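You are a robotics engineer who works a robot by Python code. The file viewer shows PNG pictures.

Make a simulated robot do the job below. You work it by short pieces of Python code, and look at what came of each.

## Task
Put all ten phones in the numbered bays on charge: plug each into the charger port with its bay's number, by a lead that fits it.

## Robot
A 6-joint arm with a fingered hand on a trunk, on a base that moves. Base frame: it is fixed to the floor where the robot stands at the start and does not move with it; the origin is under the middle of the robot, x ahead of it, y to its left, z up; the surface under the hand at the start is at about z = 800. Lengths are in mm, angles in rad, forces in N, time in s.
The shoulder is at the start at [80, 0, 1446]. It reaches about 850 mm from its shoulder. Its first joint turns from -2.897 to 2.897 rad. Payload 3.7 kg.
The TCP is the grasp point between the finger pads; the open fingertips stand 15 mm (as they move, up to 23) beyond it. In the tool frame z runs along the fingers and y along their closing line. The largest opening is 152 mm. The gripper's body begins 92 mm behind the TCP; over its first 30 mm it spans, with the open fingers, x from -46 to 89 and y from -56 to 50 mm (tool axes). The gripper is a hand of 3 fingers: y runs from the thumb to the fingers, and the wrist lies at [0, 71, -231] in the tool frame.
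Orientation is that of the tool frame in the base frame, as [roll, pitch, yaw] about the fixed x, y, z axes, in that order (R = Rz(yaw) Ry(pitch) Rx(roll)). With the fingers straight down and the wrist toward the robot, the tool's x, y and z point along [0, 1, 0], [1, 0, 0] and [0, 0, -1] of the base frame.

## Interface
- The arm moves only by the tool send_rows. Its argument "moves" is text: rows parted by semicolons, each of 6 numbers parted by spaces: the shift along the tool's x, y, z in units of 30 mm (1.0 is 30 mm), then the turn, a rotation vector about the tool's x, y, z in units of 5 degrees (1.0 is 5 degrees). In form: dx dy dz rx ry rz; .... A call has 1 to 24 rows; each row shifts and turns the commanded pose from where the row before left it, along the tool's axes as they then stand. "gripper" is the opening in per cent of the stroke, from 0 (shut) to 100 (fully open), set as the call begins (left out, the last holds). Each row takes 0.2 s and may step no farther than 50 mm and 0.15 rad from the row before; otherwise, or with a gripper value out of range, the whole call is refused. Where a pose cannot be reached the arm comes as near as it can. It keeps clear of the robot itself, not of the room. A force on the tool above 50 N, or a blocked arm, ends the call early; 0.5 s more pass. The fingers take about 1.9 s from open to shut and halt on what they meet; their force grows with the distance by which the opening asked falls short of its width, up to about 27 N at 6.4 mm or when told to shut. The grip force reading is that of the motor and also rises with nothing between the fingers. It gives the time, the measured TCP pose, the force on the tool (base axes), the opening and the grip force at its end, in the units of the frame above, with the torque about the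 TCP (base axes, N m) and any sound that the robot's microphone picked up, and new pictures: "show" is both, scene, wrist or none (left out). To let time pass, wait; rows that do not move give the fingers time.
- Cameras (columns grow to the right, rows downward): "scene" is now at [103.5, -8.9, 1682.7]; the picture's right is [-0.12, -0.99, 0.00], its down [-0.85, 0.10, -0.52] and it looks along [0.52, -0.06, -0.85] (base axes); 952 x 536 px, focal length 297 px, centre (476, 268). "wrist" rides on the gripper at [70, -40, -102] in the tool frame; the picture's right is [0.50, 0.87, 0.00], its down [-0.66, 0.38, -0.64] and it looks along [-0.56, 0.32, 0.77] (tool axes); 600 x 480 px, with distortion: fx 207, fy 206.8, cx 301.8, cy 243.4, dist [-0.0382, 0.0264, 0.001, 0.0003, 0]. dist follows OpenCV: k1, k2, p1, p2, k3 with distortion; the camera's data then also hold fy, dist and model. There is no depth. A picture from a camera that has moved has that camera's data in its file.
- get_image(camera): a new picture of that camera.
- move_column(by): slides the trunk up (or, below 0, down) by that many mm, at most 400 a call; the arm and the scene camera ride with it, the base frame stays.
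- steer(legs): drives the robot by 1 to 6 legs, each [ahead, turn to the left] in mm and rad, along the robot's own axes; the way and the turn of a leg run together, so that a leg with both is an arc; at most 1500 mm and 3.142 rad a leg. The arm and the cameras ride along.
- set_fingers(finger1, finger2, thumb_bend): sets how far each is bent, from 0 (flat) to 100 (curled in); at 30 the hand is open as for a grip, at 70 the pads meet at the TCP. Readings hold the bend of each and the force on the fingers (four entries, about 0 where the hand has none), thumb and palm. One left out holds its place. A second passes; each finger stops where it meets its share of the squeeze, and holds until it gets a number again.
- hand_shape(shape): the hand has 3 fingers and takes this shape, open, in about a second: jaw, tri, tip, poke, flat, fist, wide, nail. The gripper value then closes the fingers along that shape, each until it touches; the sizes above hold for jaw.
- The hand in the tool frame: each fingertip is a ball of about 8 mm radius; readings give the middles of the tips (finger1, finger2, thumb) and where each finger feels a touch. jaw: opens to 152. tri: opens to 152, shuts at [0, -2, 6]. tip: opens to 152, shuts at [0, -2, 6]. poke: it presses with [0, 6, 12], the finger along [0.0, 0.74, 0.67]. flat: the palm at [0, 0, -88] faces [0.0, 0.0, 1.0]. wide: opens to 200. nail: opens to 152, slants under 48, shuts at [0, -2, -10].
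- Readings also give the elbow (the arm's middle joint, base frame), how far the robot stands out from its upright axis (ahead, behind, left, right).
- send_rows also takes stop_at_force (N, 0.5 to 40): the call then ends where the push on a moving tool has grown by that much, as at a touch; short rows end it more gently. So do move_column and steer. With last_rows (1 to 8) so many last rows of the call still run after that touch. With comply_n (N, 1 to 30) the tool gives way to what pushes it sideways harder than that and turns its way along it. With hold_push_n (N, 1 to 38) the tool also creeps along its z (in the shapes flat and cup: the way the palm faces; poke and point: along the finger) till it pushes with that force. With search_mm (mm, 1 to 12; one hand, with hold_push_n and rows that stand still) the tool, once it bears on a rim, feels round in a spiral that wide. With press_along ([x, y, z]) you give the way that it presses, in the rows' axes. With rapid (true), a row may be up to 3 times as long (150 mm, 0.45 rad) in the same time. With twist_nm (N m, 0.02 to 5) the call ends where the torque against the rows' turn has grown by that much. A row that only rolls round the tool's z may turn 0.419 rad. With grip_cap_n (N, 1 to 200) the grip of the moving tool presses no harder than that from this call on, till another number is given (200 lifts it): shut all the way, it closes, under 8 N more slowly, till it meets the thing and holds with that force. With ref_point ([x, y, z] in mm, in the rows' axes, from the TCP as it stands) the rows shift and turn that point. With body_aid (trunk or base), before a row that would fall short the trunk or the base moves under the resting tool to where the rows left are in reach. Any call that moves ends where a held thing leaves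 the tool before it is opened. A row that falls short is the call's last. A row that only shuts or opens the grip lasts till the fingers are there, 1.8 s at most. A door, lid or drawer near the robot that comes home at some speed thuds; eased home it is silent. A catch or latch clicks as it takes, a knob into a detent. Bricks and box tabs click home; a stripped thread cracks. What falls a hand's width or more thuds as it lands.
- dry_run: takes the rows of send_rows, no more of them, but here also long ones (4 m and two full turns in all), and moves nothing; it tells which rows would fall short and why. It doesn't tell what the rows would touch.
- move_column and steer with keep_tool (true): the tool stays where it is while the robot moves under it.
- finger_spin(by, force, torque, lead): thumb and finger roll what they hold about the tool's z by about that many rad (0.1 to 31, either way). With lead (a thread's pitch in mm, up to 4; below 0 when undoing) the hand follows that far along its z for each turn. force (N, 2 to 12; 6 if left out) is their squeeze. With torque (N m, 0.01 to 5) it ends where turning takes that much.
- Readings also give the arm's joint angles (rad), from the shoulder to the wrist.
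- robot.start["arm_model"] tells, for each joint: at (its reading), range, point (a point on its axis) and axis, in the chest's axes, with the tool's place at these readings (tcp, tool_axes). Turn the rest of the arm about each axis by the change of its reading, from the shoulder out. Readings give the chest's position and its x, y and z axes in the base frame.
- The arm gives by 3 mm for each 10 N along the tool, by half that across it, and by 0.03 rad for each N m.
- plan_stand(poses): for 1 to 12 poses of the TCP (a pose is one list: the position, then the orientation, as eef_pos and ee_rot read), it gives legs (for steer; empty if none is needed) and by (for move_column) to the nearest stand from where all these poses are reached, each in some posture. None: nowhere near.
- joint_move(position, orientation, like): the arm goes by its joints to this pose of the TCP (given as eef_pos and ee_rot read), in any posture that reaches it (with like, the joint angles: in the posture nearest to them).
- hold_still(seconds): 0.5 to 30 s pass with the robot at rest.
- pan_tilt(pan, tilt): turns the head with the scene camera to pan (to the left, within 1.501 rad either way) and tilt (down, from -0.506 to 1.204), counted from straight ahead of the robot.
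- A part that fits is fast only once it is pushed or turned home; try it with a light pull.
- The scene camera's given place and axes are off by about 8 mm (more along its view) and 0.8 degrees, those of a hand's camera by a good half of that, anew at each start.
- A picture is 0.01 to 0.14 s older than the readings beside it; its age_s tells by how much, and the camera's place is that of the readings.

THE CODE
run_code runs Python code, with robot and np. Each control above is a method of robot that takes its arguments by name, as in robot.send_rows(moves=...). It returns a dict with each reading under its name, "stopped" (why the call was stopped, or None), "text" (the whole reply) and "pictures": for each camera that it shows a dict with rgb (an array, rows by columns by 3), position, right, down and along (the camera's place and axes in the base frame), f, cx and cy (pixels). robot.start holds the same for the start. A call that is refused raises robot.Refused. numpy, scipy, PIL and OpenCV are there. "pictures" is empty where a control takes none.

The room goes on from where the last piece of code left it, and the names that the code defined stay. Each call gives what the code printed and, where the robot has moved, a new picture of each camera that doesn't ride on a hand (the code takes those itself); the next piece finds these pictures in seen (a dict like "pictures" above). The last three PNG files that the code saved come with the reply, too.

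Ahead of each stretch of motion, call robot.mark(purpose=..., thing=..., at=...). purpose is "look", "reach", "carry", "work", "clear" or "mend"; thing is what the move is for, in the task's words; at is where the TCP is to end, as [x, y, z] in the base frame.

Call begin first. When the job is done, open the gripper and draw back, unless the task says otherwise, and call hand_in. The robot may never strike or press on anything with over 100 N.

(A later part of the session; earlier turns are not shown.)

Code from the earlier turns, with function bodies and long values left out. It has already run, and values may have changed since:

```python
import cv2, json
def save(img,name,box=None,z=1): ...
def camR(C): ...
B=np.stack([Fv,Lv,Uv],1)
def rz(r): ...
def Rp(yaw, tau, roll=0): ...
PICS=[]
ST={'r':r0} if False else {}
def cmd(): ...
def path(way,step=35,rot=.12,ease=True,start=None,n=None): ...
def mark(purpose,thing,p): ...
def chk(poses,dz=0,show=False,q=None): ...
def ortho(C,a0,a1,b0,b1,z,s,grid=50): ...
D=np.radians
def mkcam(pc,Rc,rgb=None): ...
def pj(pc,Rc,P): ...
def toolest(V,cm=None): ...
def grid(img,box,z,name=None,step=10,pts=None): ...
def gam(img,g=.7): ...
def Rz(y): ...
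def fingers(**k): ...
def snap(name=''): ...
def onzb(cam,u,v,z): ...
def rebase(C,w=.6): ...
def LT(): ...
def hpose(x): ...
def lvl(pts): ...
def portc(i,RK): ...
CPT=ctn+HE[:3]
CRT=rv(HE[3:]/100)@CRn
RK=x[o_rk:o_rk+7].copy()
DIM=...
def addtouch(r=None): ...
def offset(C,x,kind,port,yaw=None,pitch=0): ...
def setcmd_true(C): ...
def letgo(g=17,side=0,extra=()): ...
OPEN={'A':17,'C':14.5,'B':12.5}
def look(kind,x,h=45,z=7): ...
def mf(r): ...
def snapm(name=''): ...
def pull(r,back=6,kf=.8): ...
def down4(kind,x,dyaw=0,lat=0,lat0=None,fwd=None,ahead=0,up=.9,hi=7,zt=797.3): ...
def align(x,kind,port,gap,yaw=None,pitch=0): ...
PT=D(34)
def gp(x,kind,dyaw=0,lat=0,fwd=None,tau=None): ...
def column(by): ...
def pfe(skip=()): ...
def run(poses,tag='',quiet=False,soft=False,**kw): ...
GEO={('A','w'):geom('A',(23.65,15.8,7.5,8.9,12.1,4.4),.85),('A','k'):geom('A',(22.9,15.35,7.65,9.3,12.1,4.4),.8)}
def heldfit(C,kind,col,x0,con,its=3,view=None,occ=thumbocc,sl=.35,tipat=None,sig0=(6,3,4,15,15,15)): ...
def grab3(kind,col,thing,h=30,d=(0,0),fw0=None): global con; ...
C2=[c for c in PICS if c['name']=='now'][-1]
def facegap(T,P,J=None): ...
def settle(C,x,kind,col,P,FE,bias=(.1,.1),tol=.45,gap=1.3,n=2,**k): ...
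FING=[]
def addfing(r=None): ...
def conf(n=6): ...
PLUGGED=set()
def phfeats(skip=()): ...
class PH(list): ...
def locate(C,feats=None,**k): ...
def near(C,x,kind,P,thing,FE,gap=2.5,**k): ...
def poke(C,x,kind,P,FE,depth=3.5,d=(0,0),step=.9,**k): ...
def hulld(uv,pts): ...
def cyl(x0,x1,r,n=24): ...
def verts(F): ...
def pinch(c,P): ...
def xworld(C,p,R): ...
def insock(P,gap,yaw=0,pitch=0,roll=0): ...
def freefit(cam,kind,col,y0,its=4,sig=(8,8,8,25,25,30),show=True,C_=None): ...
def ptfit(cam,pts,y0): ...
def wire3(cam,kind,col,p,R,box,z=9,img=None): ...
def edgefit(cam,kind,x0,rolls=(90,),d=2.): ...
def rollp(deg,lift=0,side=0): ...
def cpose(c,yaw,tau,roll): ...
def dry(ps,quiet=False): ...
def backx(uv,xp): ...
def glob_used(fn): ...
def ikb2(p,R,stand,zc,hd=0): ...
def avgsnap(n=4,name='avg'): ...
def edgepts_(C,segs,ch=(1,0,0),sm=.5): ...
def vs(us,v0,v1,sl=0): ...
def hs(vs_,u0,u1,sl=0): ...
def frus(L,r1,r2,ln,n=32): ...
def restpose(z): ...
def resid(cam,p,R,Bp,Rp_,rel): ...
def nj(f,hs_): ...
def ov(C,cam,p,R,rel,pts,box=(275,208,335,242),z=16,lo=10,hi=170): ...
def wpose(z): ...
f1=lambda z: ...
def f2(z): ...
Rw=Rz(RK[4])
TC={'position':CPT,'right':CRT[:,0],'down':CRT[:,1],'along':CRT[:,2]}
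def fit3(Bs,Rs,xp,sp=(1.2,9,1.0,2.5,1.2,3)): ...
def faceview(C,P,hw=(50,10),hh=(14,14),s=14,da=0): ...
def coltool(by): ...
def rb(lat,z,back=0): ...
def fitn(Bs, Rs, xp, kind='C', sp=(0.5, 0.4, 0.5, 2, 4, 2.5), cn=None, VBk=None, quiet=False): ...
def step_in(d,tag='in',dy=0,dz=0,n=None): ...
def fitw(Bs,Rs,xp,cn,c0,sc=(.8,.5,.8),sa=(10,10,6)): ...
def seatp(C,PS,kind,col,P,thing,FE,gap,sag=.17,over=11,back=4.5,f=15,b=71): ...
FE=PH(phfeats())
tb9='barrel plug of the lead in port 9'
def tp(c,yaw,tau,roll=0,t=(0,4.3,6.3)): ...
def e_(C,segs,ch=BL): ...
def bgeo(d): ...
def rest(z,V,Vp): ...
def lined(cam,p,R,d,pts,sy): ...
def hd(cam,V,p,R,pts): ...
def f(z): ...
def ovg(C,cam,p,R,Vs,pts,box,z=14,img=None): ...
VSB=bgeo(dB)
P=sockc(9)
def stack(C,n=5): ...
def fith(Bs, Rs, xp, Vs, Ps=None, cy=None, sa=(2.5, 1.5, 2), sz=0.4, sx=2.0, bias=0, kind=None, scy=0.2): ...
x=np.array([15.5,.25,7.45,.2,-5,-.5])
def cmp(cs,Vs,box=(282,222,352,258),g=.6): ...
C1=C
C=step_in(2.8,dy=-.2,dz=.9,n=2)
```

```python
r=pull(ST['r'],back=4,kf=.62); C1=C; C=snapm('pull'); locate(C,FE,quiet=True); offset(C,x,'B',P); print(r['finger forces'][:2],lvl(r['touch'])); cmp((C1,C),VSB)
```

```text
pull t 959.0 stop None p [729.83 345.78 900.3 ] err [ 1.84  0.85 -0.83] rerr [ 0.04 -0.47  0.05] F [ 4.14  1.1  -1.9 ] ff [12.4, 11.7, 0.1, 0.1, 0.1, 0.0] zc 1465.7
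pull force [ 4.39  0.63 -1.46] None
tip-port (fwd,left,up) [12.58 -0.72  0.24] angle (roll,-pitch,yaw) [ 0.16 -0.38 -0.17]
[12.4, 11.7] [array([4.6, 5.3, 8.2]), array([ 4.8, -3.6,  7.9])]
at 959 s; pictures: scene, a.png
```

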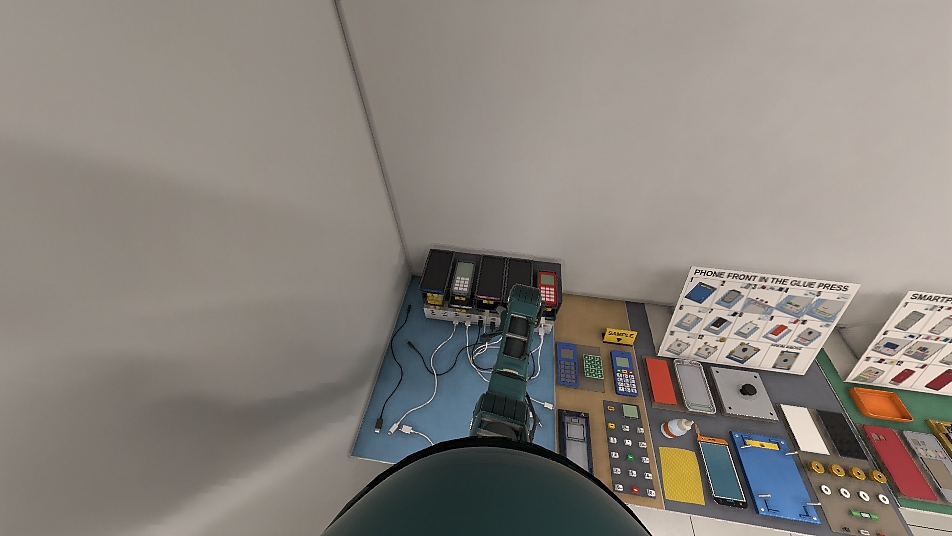

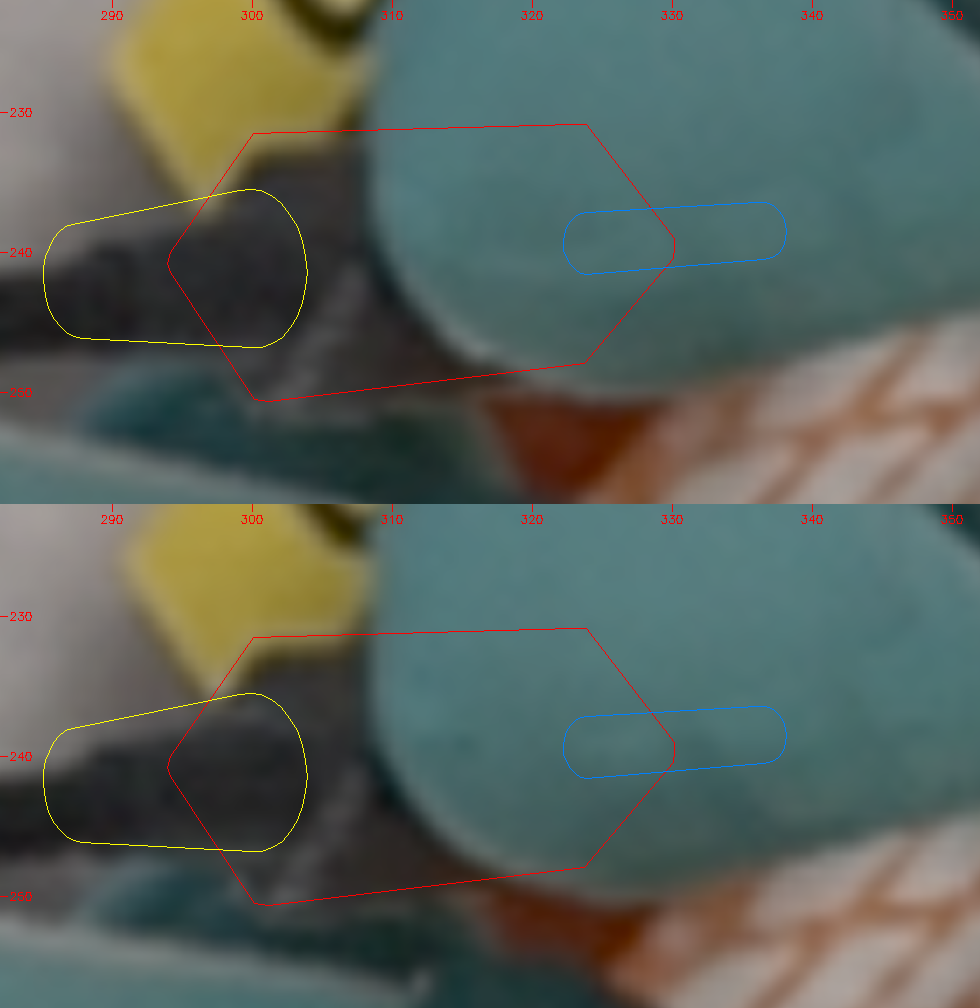

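```python
def letgo2(thing,g):
    F=mf(ST['r']); p,R=cmd(); d=Rw@np.array([F[0]*.4,F[1]*.5,F[2]*.5]); mark('clear',thing,p+d+[-12,0,29]); run([(p+d,R)],'unload',quiet=True); return letgo(g)
letgo2(tb9,OPEN['A']); PLUGGED.add(9); FE=PH(phfeats()); C=snap('after'); locate(C,FE); setcmd_true(C)
cam=C['cam']; uv=pj(cam['position'],camR(cam),np.array([P-Rw[:,0]*12]))[0].astype(int)
save(np.hstack([ovg(C,cam,*insock(P,.3),VSB,[],(uv[0]-35,uv[1]-25,uv[0]+35,uv[1]+25),z=12),cv2.resize(gam(C['rgb'],.8),(750,600),interpolation=cv2.INTER_CUBIC)]),'a.png')
Sc=robot.get_image(camera='scene')['pictures']['scene']; save(ortho(Sc,340,800,200,740,803,2.2,grid=20),'b.png')
```

```text
let go t 962.2 stop None p [716.48 346.5  929.1 ] err [-1.27  0.96 -0.3 ] rerr [ 0.05 -0.41 -0.  ] F [-0.25  0.82  0.5 ] ff [0.1, 0.1, 0.1, 0.0, 0.0, 0.0] zc 1465.7
locate2 [ 0.36 -0.08  0.17  0.08  0.09  0.04] sd [0.07 0.04 0.04] med 0.23 [('L3', 36), ('S3', 20), ('L4', 35), ('S4', 5), ('L5', 5), ('L8', 28), ('L9', 26), ('D5', 37), ('D6', 50), ('D7', 33), ('D8', 54)]
at 962 s; pictures: scene, a.png, b.png
```

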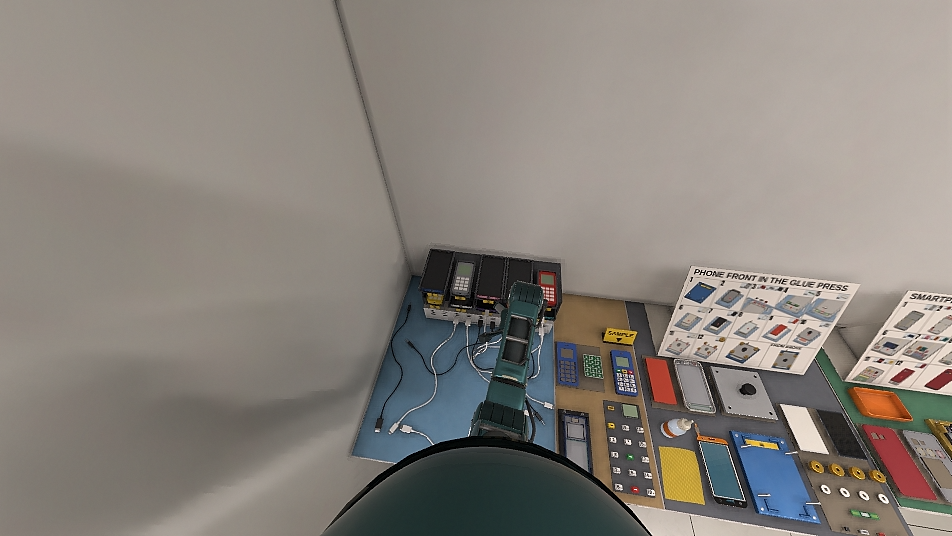

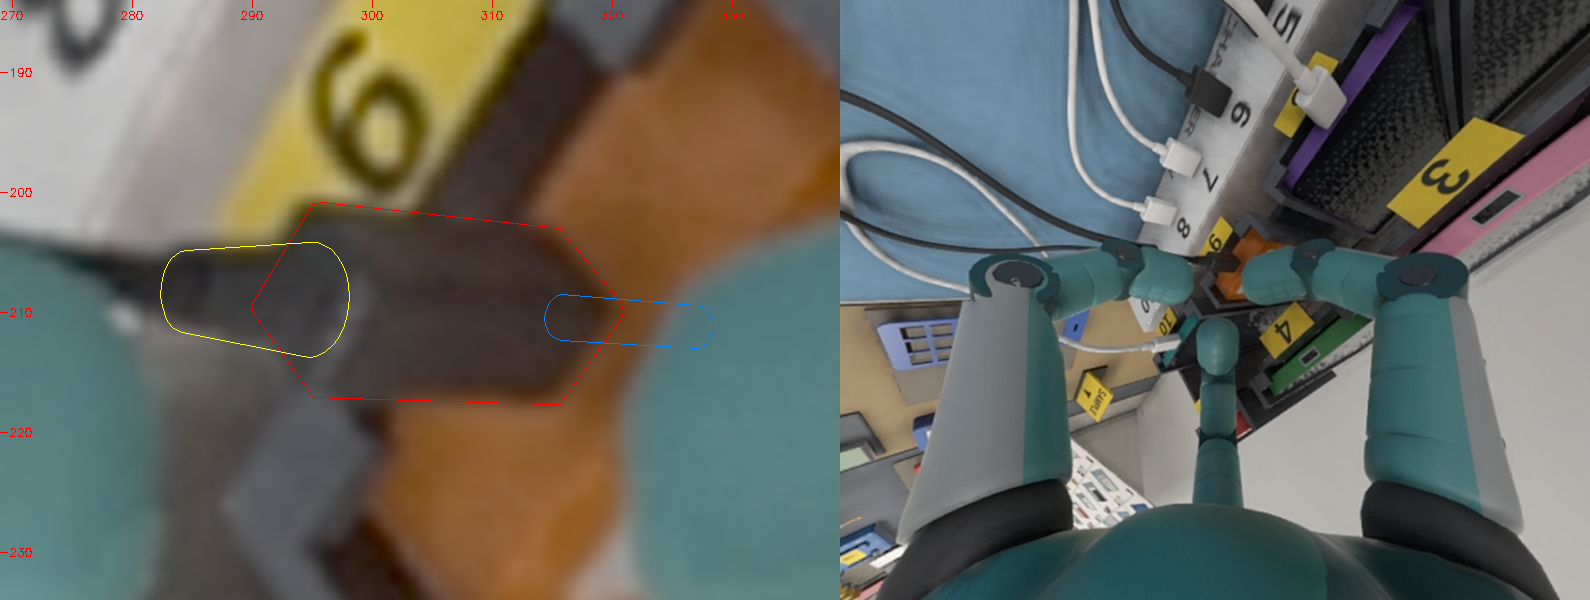

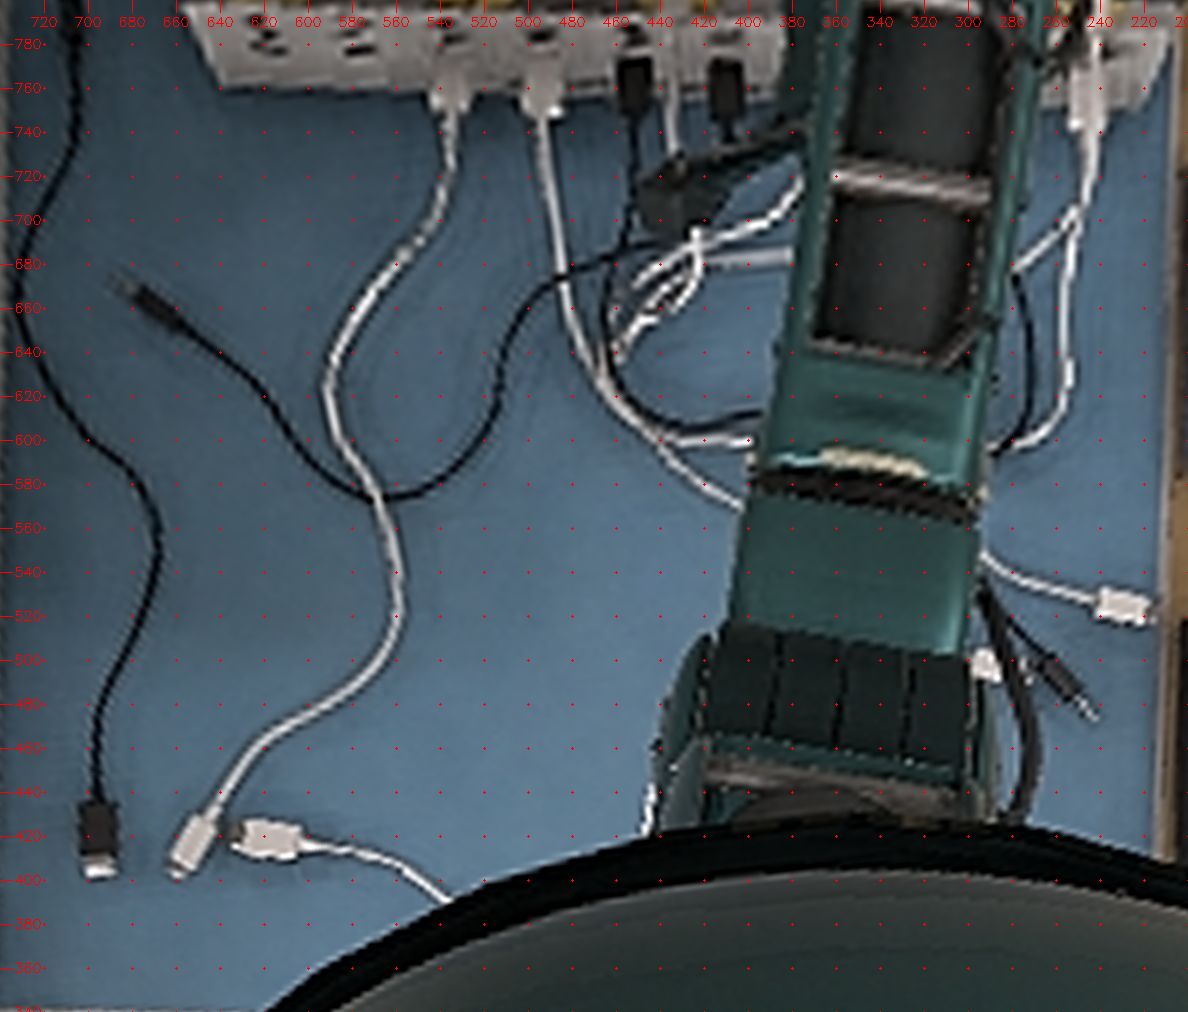

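```python
xa=np.array([18.8,0,6.3,0,-4,0.]); P1=portc(1,RK)
for z in (1380,1400,1410,1420,1430):
    print(z,[round(float(ikb2(*T,(172,399),z,hd=.019)[0]),2) for T in (align(xa,'A',P1,-9),align(xa,'A',P1,20),(align(xa,'A',P1,0)[0]+[-12,0,29],Rp(0,PT)),gp([420,617,D(85)],'A'),(gp([420,617,D(85)],'A')[0]+[0,0,35],Rp(D(85),PT)))])
```

```text
1380 [0.36, 0.29, 0.2, 0.29, 0.16]
1400 [0.45, 0.38, 0.27, 0.37, 0.23]
1410 [0.46, 0.42, 0.31, 0.4, 0.27]
1420 [0.39, 0.47, 0.35, 0.44, 0.31]
1430 [0.31, 0.51, 0.4, 0.48, 0.35]
at 962 s; pictures: none, as the robot has not moved
```

```python
ta1='USB-A plug of a USB-C lead, for port 1'; xa1=np.array([420,617,D(85)]); G=gp(xa1,'A',fwd=20)
ps=path([((650,390,935),Rp(D(12),PT)),((540,500,900),Rp(D(50),PT)),(G[0]+[6,-10,76],Rp(D(82),PT)),(G[0]+[0,0,72],G[1])],step=42,rot=.13); c=chk(ps); print(len(ps),c[:2])
if c[0]>.03 and dry(ps):
    mark('reach',ta1,G[0]); run(ps,'over'); column(-40); fingers(thumb_bend=100); C=snap('hover'); rebase(C,.8); xa1=look('A',xa1); cam=PICS[-1]['cam']; C=PICS[-1]
    ya,PSa=edgefit(cam,'A',xa1,rolls=(0,),d=1.5)
```

```text
14 (np.float64(0.071), np.float64(0.0))
dry: ok
over t 965.5 stop None p [418.   596.27 866.4 ] err [-0.25 -0.81 -1.2 ] rerr [-0.17 -0.04  0.03] F [ 0.5  -0.01  0.3 ] ff [0.0, 0.0, 0.0, 0.0, 0.1, 0.0] zc 1465.7
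column None -36.6 expected [418.26 597.08 831.  ] meas [416.32 597.19 825.  ]
fingers None [69.0, 69.0, 96.0] [(22.3, -10.4), (22.5, -10.1), (-26.5, -36.8)] [0.1, 0.0, 0.1, 0.0, 0.0, 0.1]
plug [419.05 617.74] 82.7 shift [-0.95  0.74] 1.0 159 163
[(np.float64(114.4), [418.8, 617.3, 82.6, -0.2, -3.1]), (np.float64(114.4), [418.8, 617.3, 82.6, -0.2, -3.1]), (np.float64(114.4), [418.8, 617.3, 82.6, -0.2, -3.1])]
at 968 s; pictures: scene, a.png
```

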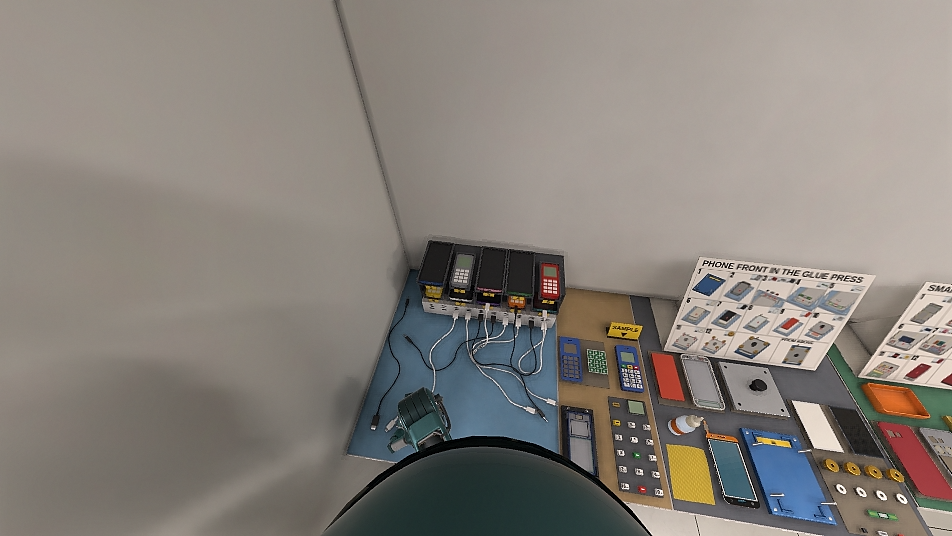

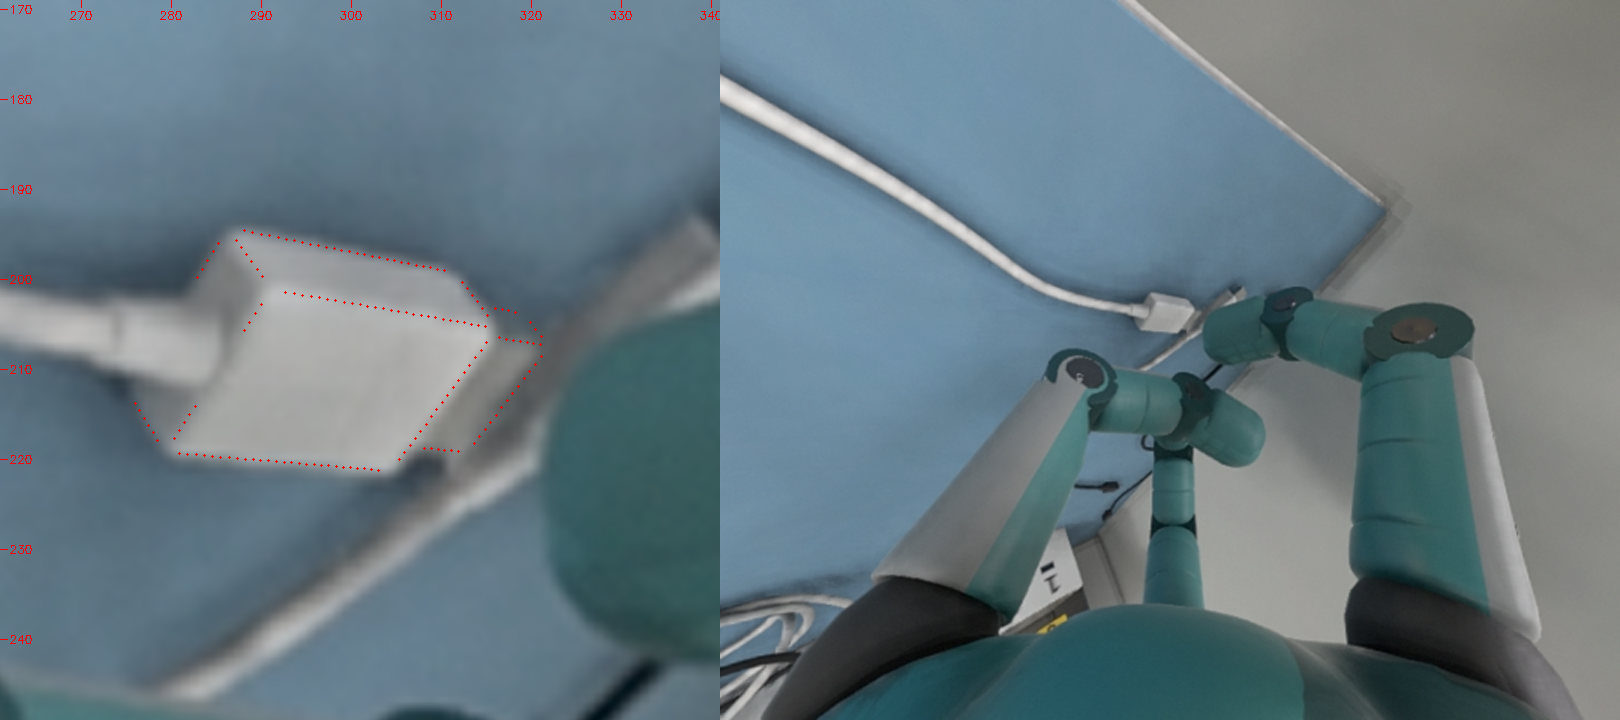

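```python
print([onzb(cam,u,v,805).round(0) for u,v in ((280,245),(295,234),(310,223))])
GA=GEO['A','w']; LA=DIM['A'][0]; VSA=(verts(GA[0]),verts(GA[1]),frus(LA,3.3,2.3,9))
xa1=np.array([418.9,617.5,D(82.7)]); G=gp(xa1,'A',fwd=20.5); mark('reach',ta1,G[0])
ok=down4('A',xa1,0,0,None,20.5,up=1.6,zt=797.3); r=ST['r']; print(rz(r),r['finger forces'][:3],mf(r))
C=PICS[-1]; p,R=toolest(C); cam=mkcam(p+R@CPT,R@CRT,C['rgb']); C['cam']=cam; C['T']=(p,R); Cpre=C; print(p,G[0])
pq,Rq=np.array([xa1[0],xa1[1],806.5]),Rz(xa1[2]); save(ovg(C,cam,pq,Rq,VSA,[],(275,215,355,265)),'a.png')
```

```text
[array([458., 612., 805.]), array([446., 621., 805.]), array([434., 630., 805.])]
{'a touch in row 5; it went on from row 7': ''}
touch t 971.1 stop None p [416.08 596.23 798.6 ] err [-0.21 -0.93  3.5 ] rerr [-0.2   0.14  0.09] F [-0.38 -0.33  1.  ] ff [0.1, 0.0, 0.1, 0.1, 0.0, 0.0] zc 1429.1
z 798.8 ok True []
[(22.3, -10.4), (22.5, -10.1), (-29.1, -40.9)] [0.1, 0.0, 0.1] [-0.38 -0.33  1.  ]
[416.07 596.48 798.78] [416.3  597.17 795.6 ]
at 971 s; pictures: scene, b.png, a.png
```

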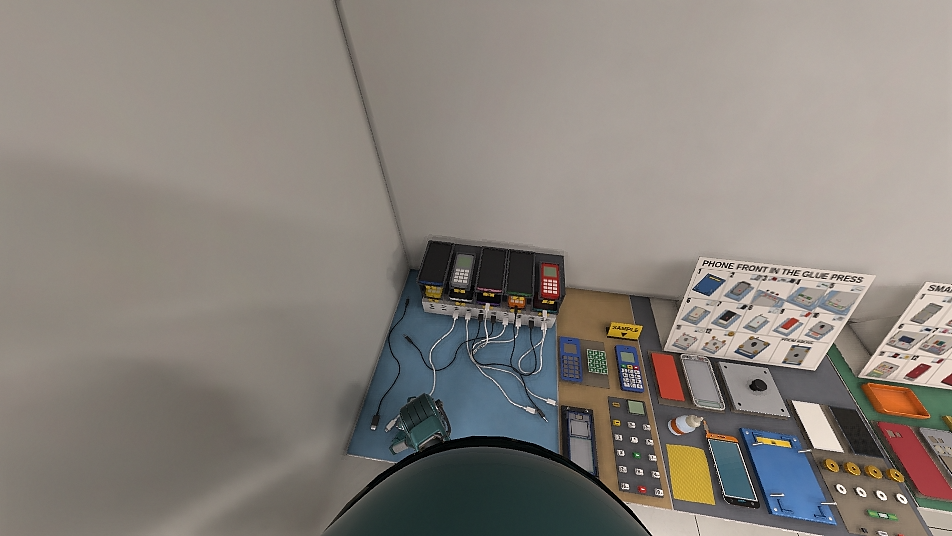

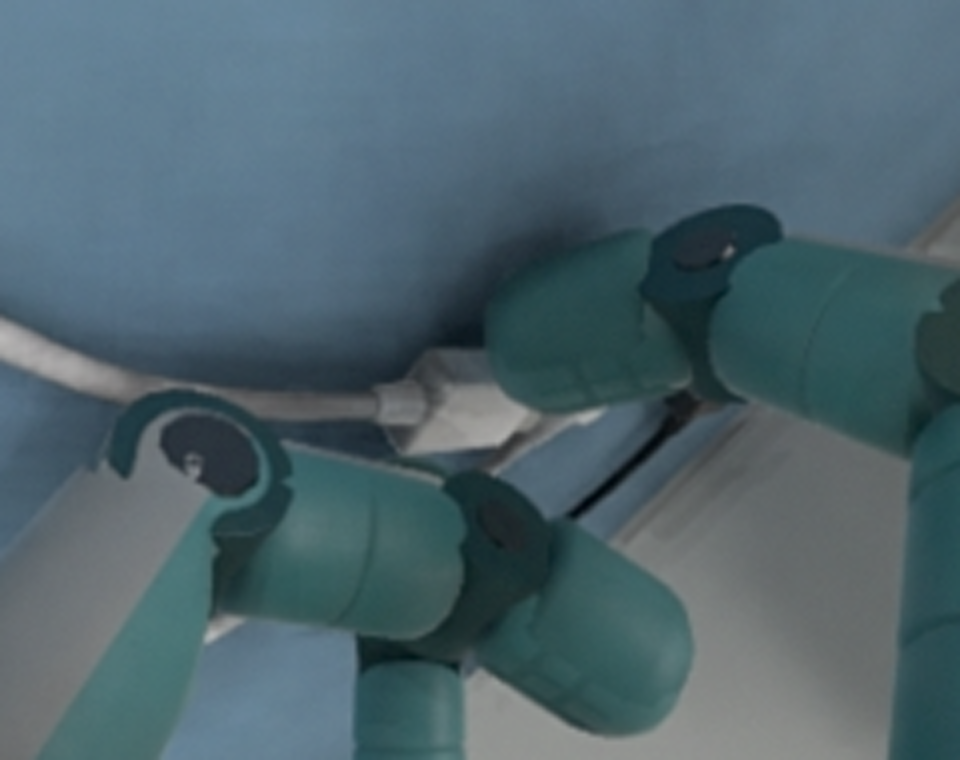

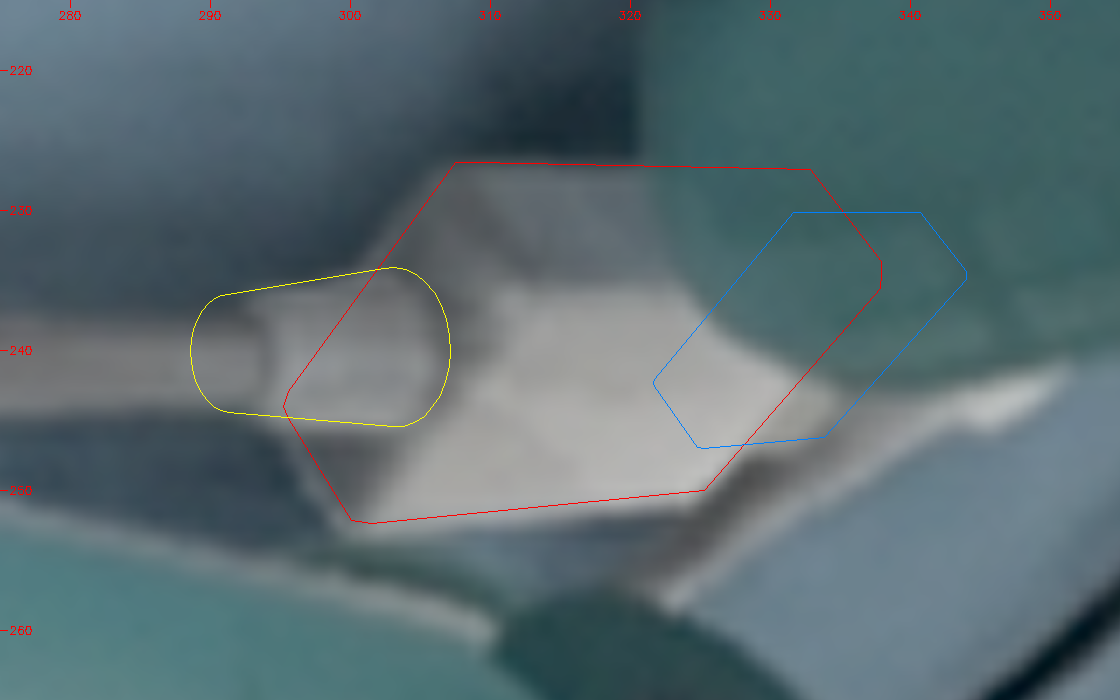

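```python
xpre=xworld(Cpre,pq,Rq); print('pre',xpre); FING.clear(); rebase(Cpre,1.0) if False else None
ST['cmd']=(B@Cpre['T'][0],B@Cpre['T'][1])
x=grab3('A','w',ta1,h=30,d=(8,0),fw0=xpre[0]-.5); print(x); C=PICS[-1]; addfing()
save(ovg(C,TC,*hpose(x[:6]),VSA,[],(275,215,355,265)),'b.png')
```

```text
pre [21.67 -0.14  6.29 -0.05 -3.82 -0.07]
fingers None [71.0, 71.0, 100.0] [(17.8, -11.3), (17.3, -10.4), (-29.7, -41.0)] [12.3, 12.4, 0.0, 0.1, 0.0, 0.0]
closed [array([ 2.1, 15.4, 14.3]), array([  2.6, -14.8,  13.5])] [-0.19  0.05  0.19]
lift t 973.5 stop None p [424.62 597.47 826.8 ] err [ 0.55  0.99 -1.98] rerr [-0.   -0.13  0.05] F [-0.17  0.76  0.5 ] ff [12.0, 12.1, 0.0, 0.0, 0.0, 0.0] zc 1429.1
[array([ 2.5, 12.8, 12.3]), array([  3.6, -14.9,  11.6])] [array([3.9, 7.3, 8.2]), array([ 6.7, -8.1,  7.7])]
con [ 5.3  -0.72  7.91]
edge [19.5  2.6  7.8 13.2  3.2 -2.1]
photo [19.27  1.89  7.01 10.43  1.59 -7.71] rms 9.8 contact [-14.2  -0.2   1.3]
[19.27  1.89  7.01 10.43  1.59 -7.71]
at 974 s; pictures: scene, a.png, b.png
```

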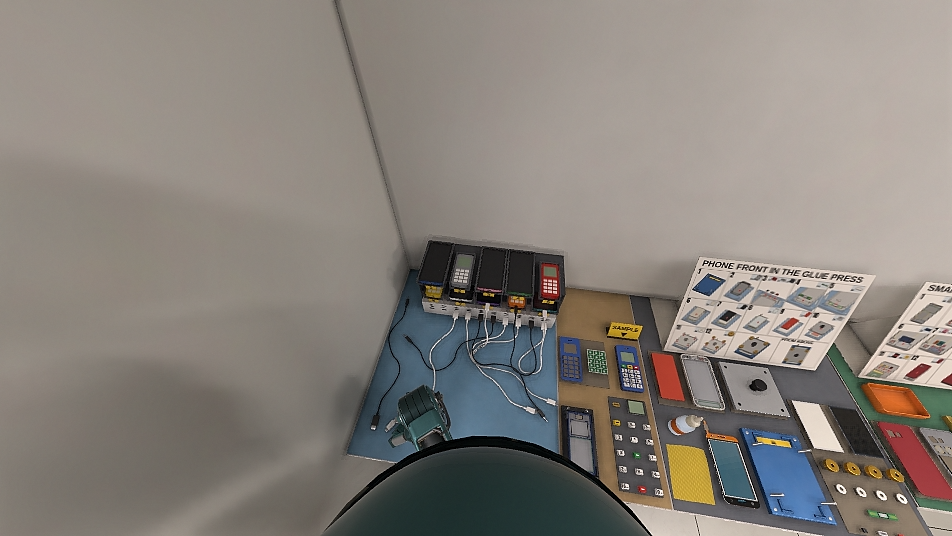

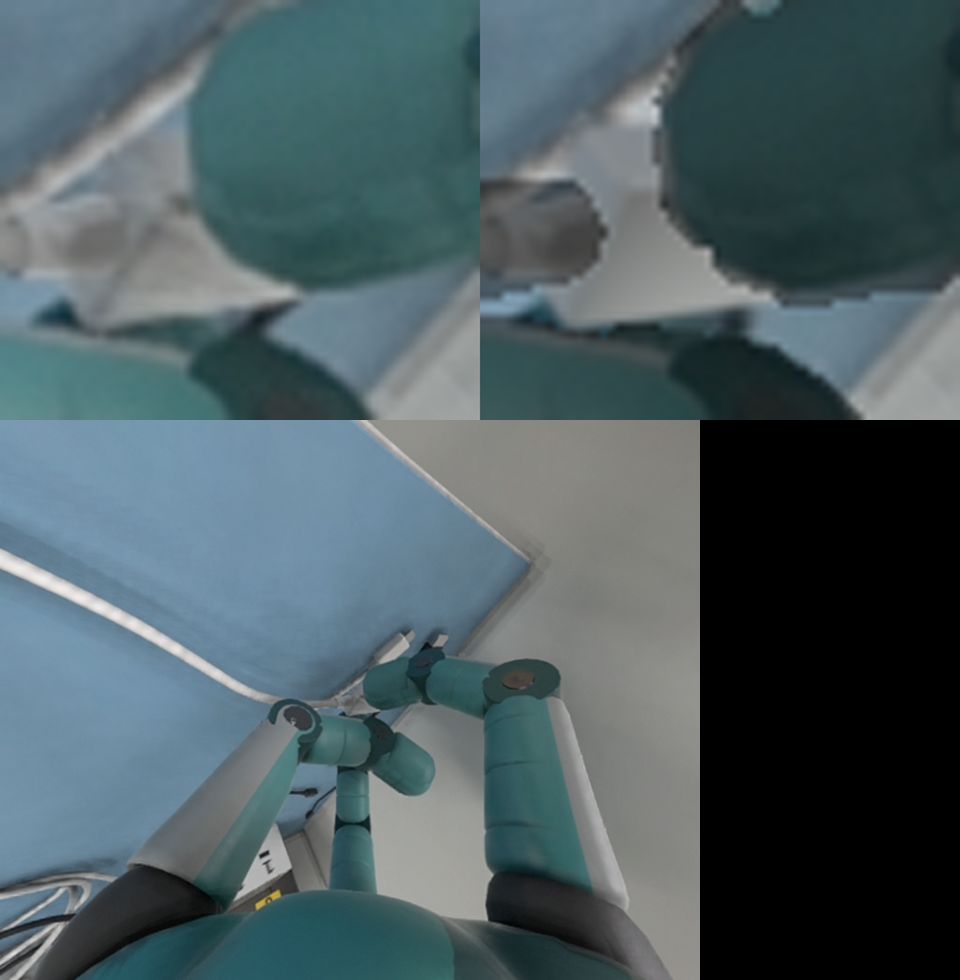

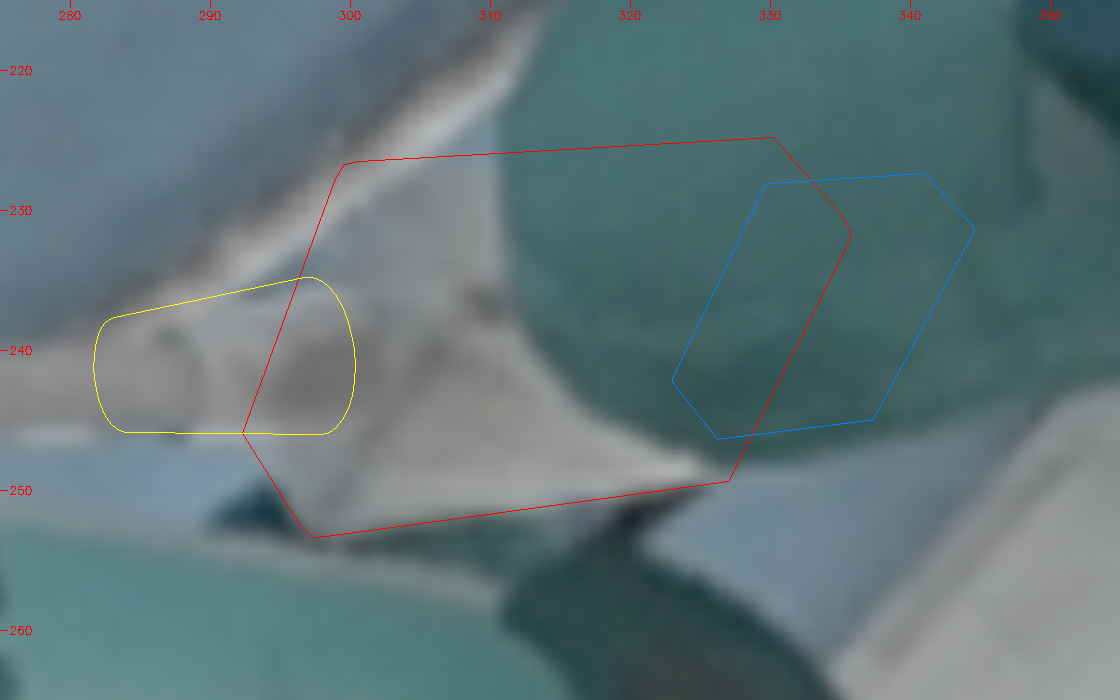

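```python
kind='A'; col='w'; P=portc(1,RK); FE=PH([f_ for f_ in phfeats() if f_[0]!='P1']); x=np.array([19.3,1.5,7,8,0,-3.]); T1=align(x,'A',P,16)
ps=path([((470,600,845),Rp(D(55),PT)),((560,602,850),Rp(D(18),PT)),(T1[0]+[-45,0,8],Rp(D(-3),D(32))),T1],step=32,rot=.125); c=chk(ps+[align(x,'A',P,-9)]); print(len(ps),c[:2])
if c[0]>.03 and dry(ps):
    mark('carry',ta1,T1[0]); r=run(ps,'carry'); FING.clear(); addfing(r); print(lvl(r['touch']),lvl(r['fingertips'][:2]))
    C=snap('pre'); locate(C,FE); offset(C,x,'A',P)
    save(np.hstack([ovg(C,TC,*hpose(x),VSA,[],(280,215,355,265),z=12,img=gam(C['rgb'],.9)),cv2.resize(gam(C['rgb'],.8),(750,600),interpolation=cv2.INTER_CUBIC)]),'a.png')
```

```text
16 (np.float64(0.198), np.float64(0.0))
dry: ok
carry t 977.2 stop None p [706.53 601.65 830.7 ] err [ 0.79 -3.44  1.56] rerr [-0.12 -0.11  0.09] F [0.2 0.1 0.5] ff [12.2, 11.9, 0.0, 0.1, 0.0, 0.1] zc 1429.1
[array([5.6, 7. , 7.1]), array([ 8. , -8.1,  7.5])] [array([ 0.1, 13.3, 12.9]), array([  3.6, -14.9,  11.6])]
locate2 [-0.03 -1.41  0.21 -0.02  0.05  0.03] sd [0.21 0.16 0.08] med 0.33 [('L6', 22), ('L7', 35), ('S7', 20), ('L9', 11), ('D3', 16), ('D6', 18), ('D7', 12), ('D8', 12), ('D9', 9), ('D10', 6), ('D1', 20)]
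tip-port (fwd,left,up) [-15.64  -3.05   1.32] angle (roll,-pitch,yaw) [-0.11 -0.03  0.11]
at 977 s; pictures: scene, a.png
```

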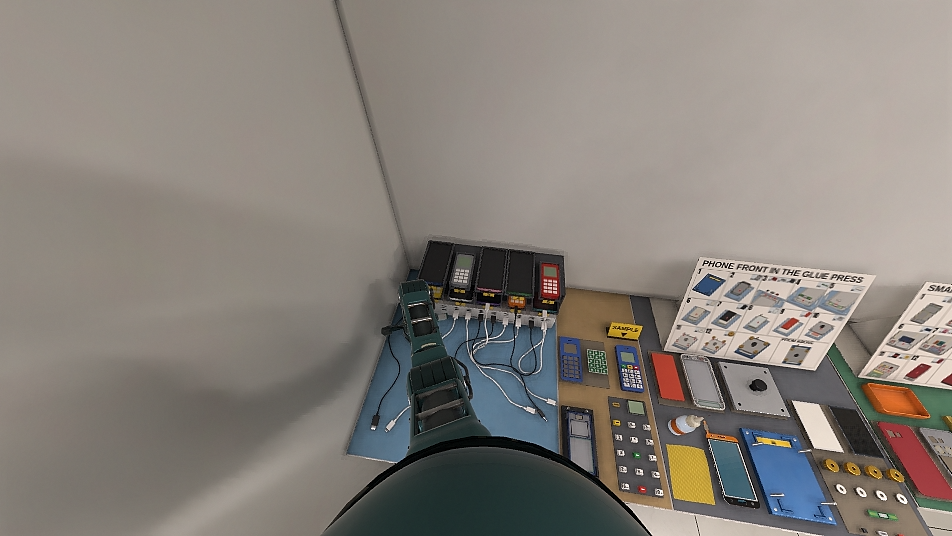

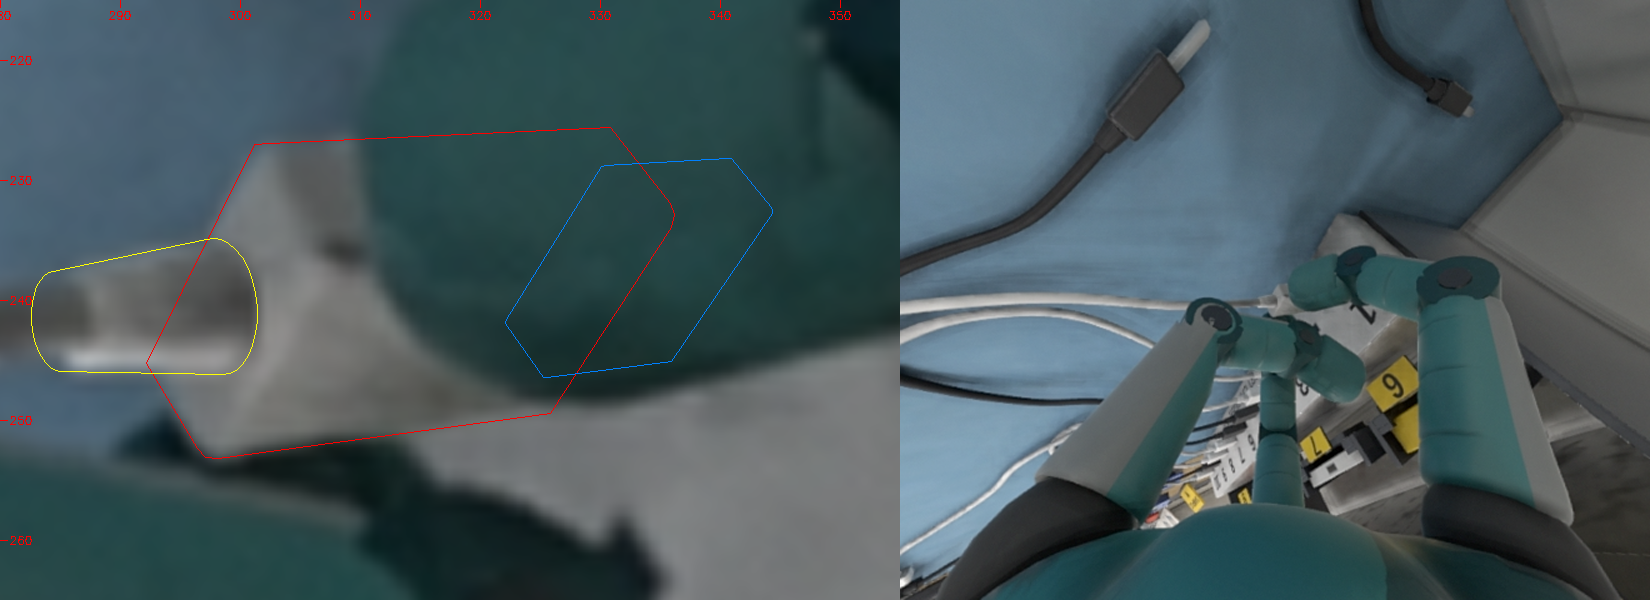

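```python
Cc=stack(C,3)
Bs=np.vstack([e_(Cc,vs([304,306,308],224,229,0),(1,0,-.3)),e_(Cc,hs([229,231,233],297,302,-.45),(1,0,-.3)),e_(Cc,vs([300,303,306,309,312],255.5,250.5,-.14),(1,0,0)),e_(Cc,hs([250.5,252],292,298,.6),(1,0,0))])
Rs_=np.vstack([e_(Cc,vs([287,289,291],248.5,244,0),(1,0,-.3)),e_(Cc,vs([289,291,293,295],233.5,238.5,-.2),(1,0,-.6))])
print(conf()); x2=fith(Bs,Rs_,x,VSA,sa=(3,3,3),sz=.8,bias=.1)
con=addtouch(); vw=[]; x3=heldfit(C,'A','w',x,con,view=vw)
def fview(C,FE,z=2.6,box=(250,150,480,440)):
    im=grid(gam(C['rgb'],.7),box,z,step=50); cam=C['cam']
    for nm,X,N,ch in FE:
        if ((X[0]-cam['position'])@camR(cam)[:,2])>15:
            for q in (pj(cam['position'],camR(cam),X)-box[:2])*z: cv2.circle(im,(int(q[0]),int(q[1])),1,(255,0,0),-1)
    return im
C2=dict(C); locate(C2,pfe((1,))); offset(C2,x2,'A',P); offset(C,x2,'A',P); offset(C,x3,'A',P)
save(ovg(Cc,TC,*hpose(x2),VSA,np.vstack([Bs,Rs_]),(280,215,355,265),z=12,img=gam(C['rgb'],.9)),'b.png'); save(fview(C,phfeats(),z=4.5,box=(260,160,480,440)),'a.png')
```

```text
noise 1.1353397248796075
(array([ 6.8 , -0.67,  7.3 ]), np.float64(0.2333452377915607))
[19.62  0.72  6.34  6.21 -1.1  -2.37  0.04] tip [28.47  1.69  6.17] [0.28 0.68 0.65] was [28.11  2.74  7.  ] [ 0.   0.1  0.2 -0.  -0.1 -0.1  0.1 -0.1 -0.4 -0.1  0.4 -0.   0.3  0.  -0.  -0.1 -0.1 -0.2  0.1 -0.1] [-0.1 -0.2  0.5 -0.6 -0.4  0.2 -0.4]
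photo [19.61  1.95  6.93 10.68  0.87  0.62] rms 6.2 contact [-13.8   0.    0.9]
Traceback (most recent call last):
  File "code534", line 12, in <module>
    C2=dict(C); locate(C2,pfe((1,))); offset(C2,x2,'A',P); offset(C,x2,'A',P); offset(C,x3,'A',P)
                ~~~~~~^^^^^^^^^^^^^^
  File "code362", line 4, in locate
    return locate2(C,feats,**k) if isinstance(feats,PH) else locate_old(C,feats,**k)
                                                             ~~~~~~~~~~^^^^^^^^^^^^^
TypeError: camof() takes 1 positional argument but 3 were given
at 977 s; pictures: none, as the robot has not moved
```

```python
offset(C,x2,'A',P); offset(C,x3,'A',P)
save(ovg(Cc,TC,*hpose(x2),VSA,np.vstack([Bs,Rs_]),(280,215,355,265),z=12,img=gam(C['rgb'],.9)),'b.png'); save(fview(C,phfeats(),z=4.5,box=(260,160,480,440)),'a.png')
```

```text
tip-port (fwd,left,up) [-15.43  -4.09   0.44] angle (roll,-pitch,yaw) [ 0.54  1.16 -1.62]
tip-port (fwd,left,up) [-15.28  -2.24   1.42] angle (roll,-pitch,yaw) [ 3.54 -0.95  2.77]
at 977 s; pictures: b.png, a.png
```

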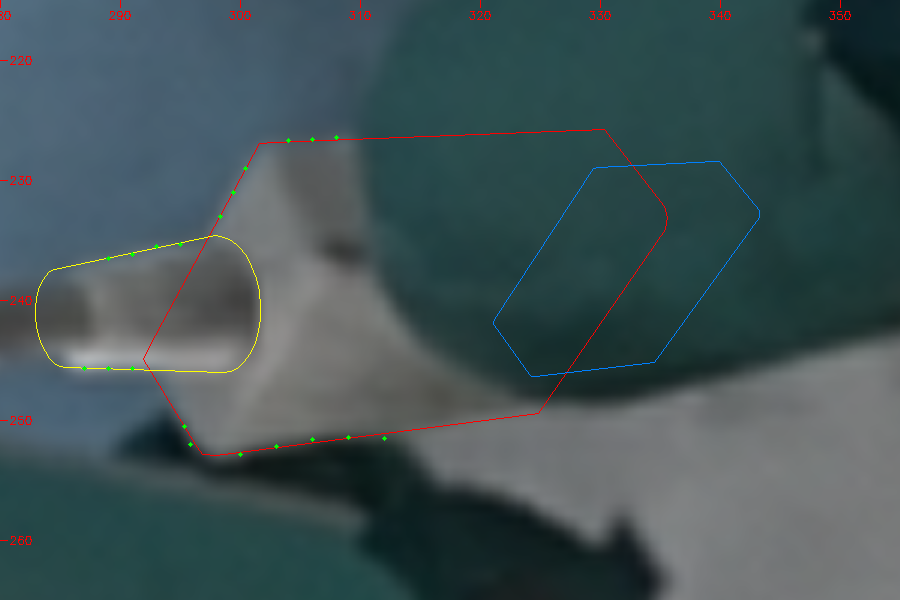

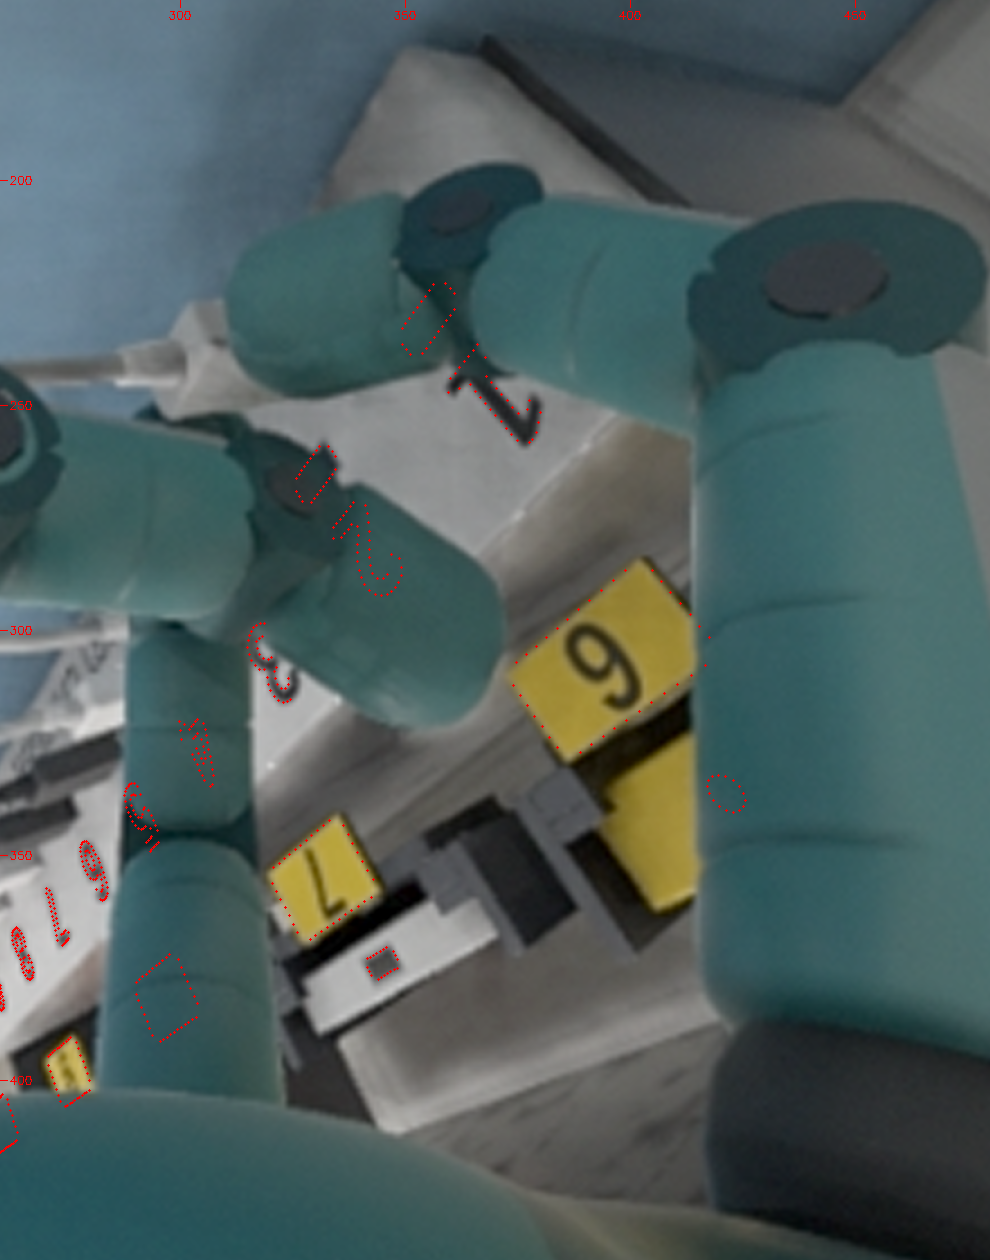

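```python
x=np.array([19.6,1.55,6.75,9.3,.3,-.5]); print(facegap(align(x,'A',P,-8.5),P))
C=near(C,x,'A',P,ta1,FE,gap=2.8); C,ok=settle(C,x,'A',col,P,FE,bias=(0,0),tol=.45,gap=1.6); Cn=C; print(ok)
if ok:
    C=poke(C,x,'A',P,FE,depth=4); cmp((Cn,C),VSA,box=(280,220,355,258),g=.9)
```

```text
[[np.float64(-3.5), np.float64(-2.3)], [np.float64(7.9), np.float64(14.5)]]
locate2 [-0.15  0.55  0.41  0.12  0.07 -0.03] sd [0.17 0.14 0.07] med 0.32 [('L6', 26), ('S6', 14), ('L7', 11), ('S7', 20), ('L9', 14), ('L10', 11), ('D5', 23), ('D6', 16), ('D7', 12), ('D8', 8), ('D9', 7), ('D10', 5), ('D1', 31)]
tip-port (fwd,left,up) [-2.74  1.8  -0.03] angle (roll,-pitch,yaw) [ 0.45 -0.07 -0.02]
locate2 [-0.94 -0.66 -0.98  0.01  0.08  0.01] sd [0.17 0.14 0.07] med 0.35 [('L6', 29), ('S6', 9), ('L7', 13), ('S7', 20), ('L9', 11), ('L10', 11), ('D5', 26), ('D6', 17), ('D7', 12), ('D8', 9), ('D9', 6), ('D10', 5), ('D1', 32)]
tip-port (fwd,left,up) [-2.32  0.57 -1.51] angle (roll,-pitch,yaw) [ 0.46 -0.09 -0.03]
locate2 [-0.17 -0.32 -0.    0.03  0.08  0.02] sd [0.18 0.15 0.07] med 0.37 [('L6', 24), ('S6', 15), ('L7', 11), ('S7', 20), ('L8', 5), ('L9', 13), ('L10', 11), ('D5', 26), ('D6', 16), ('D7', 12), ('D8', 8), ('D9', 5), ('D10', 5), ('D1', 27)]
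tip-port (fwd,left,up) [-0.79 -0.03  0.69] angle (roll,-pitch,yaw) [ 0.5  -0.12 -0.01]
False
at 980 s; pictures: scene
```

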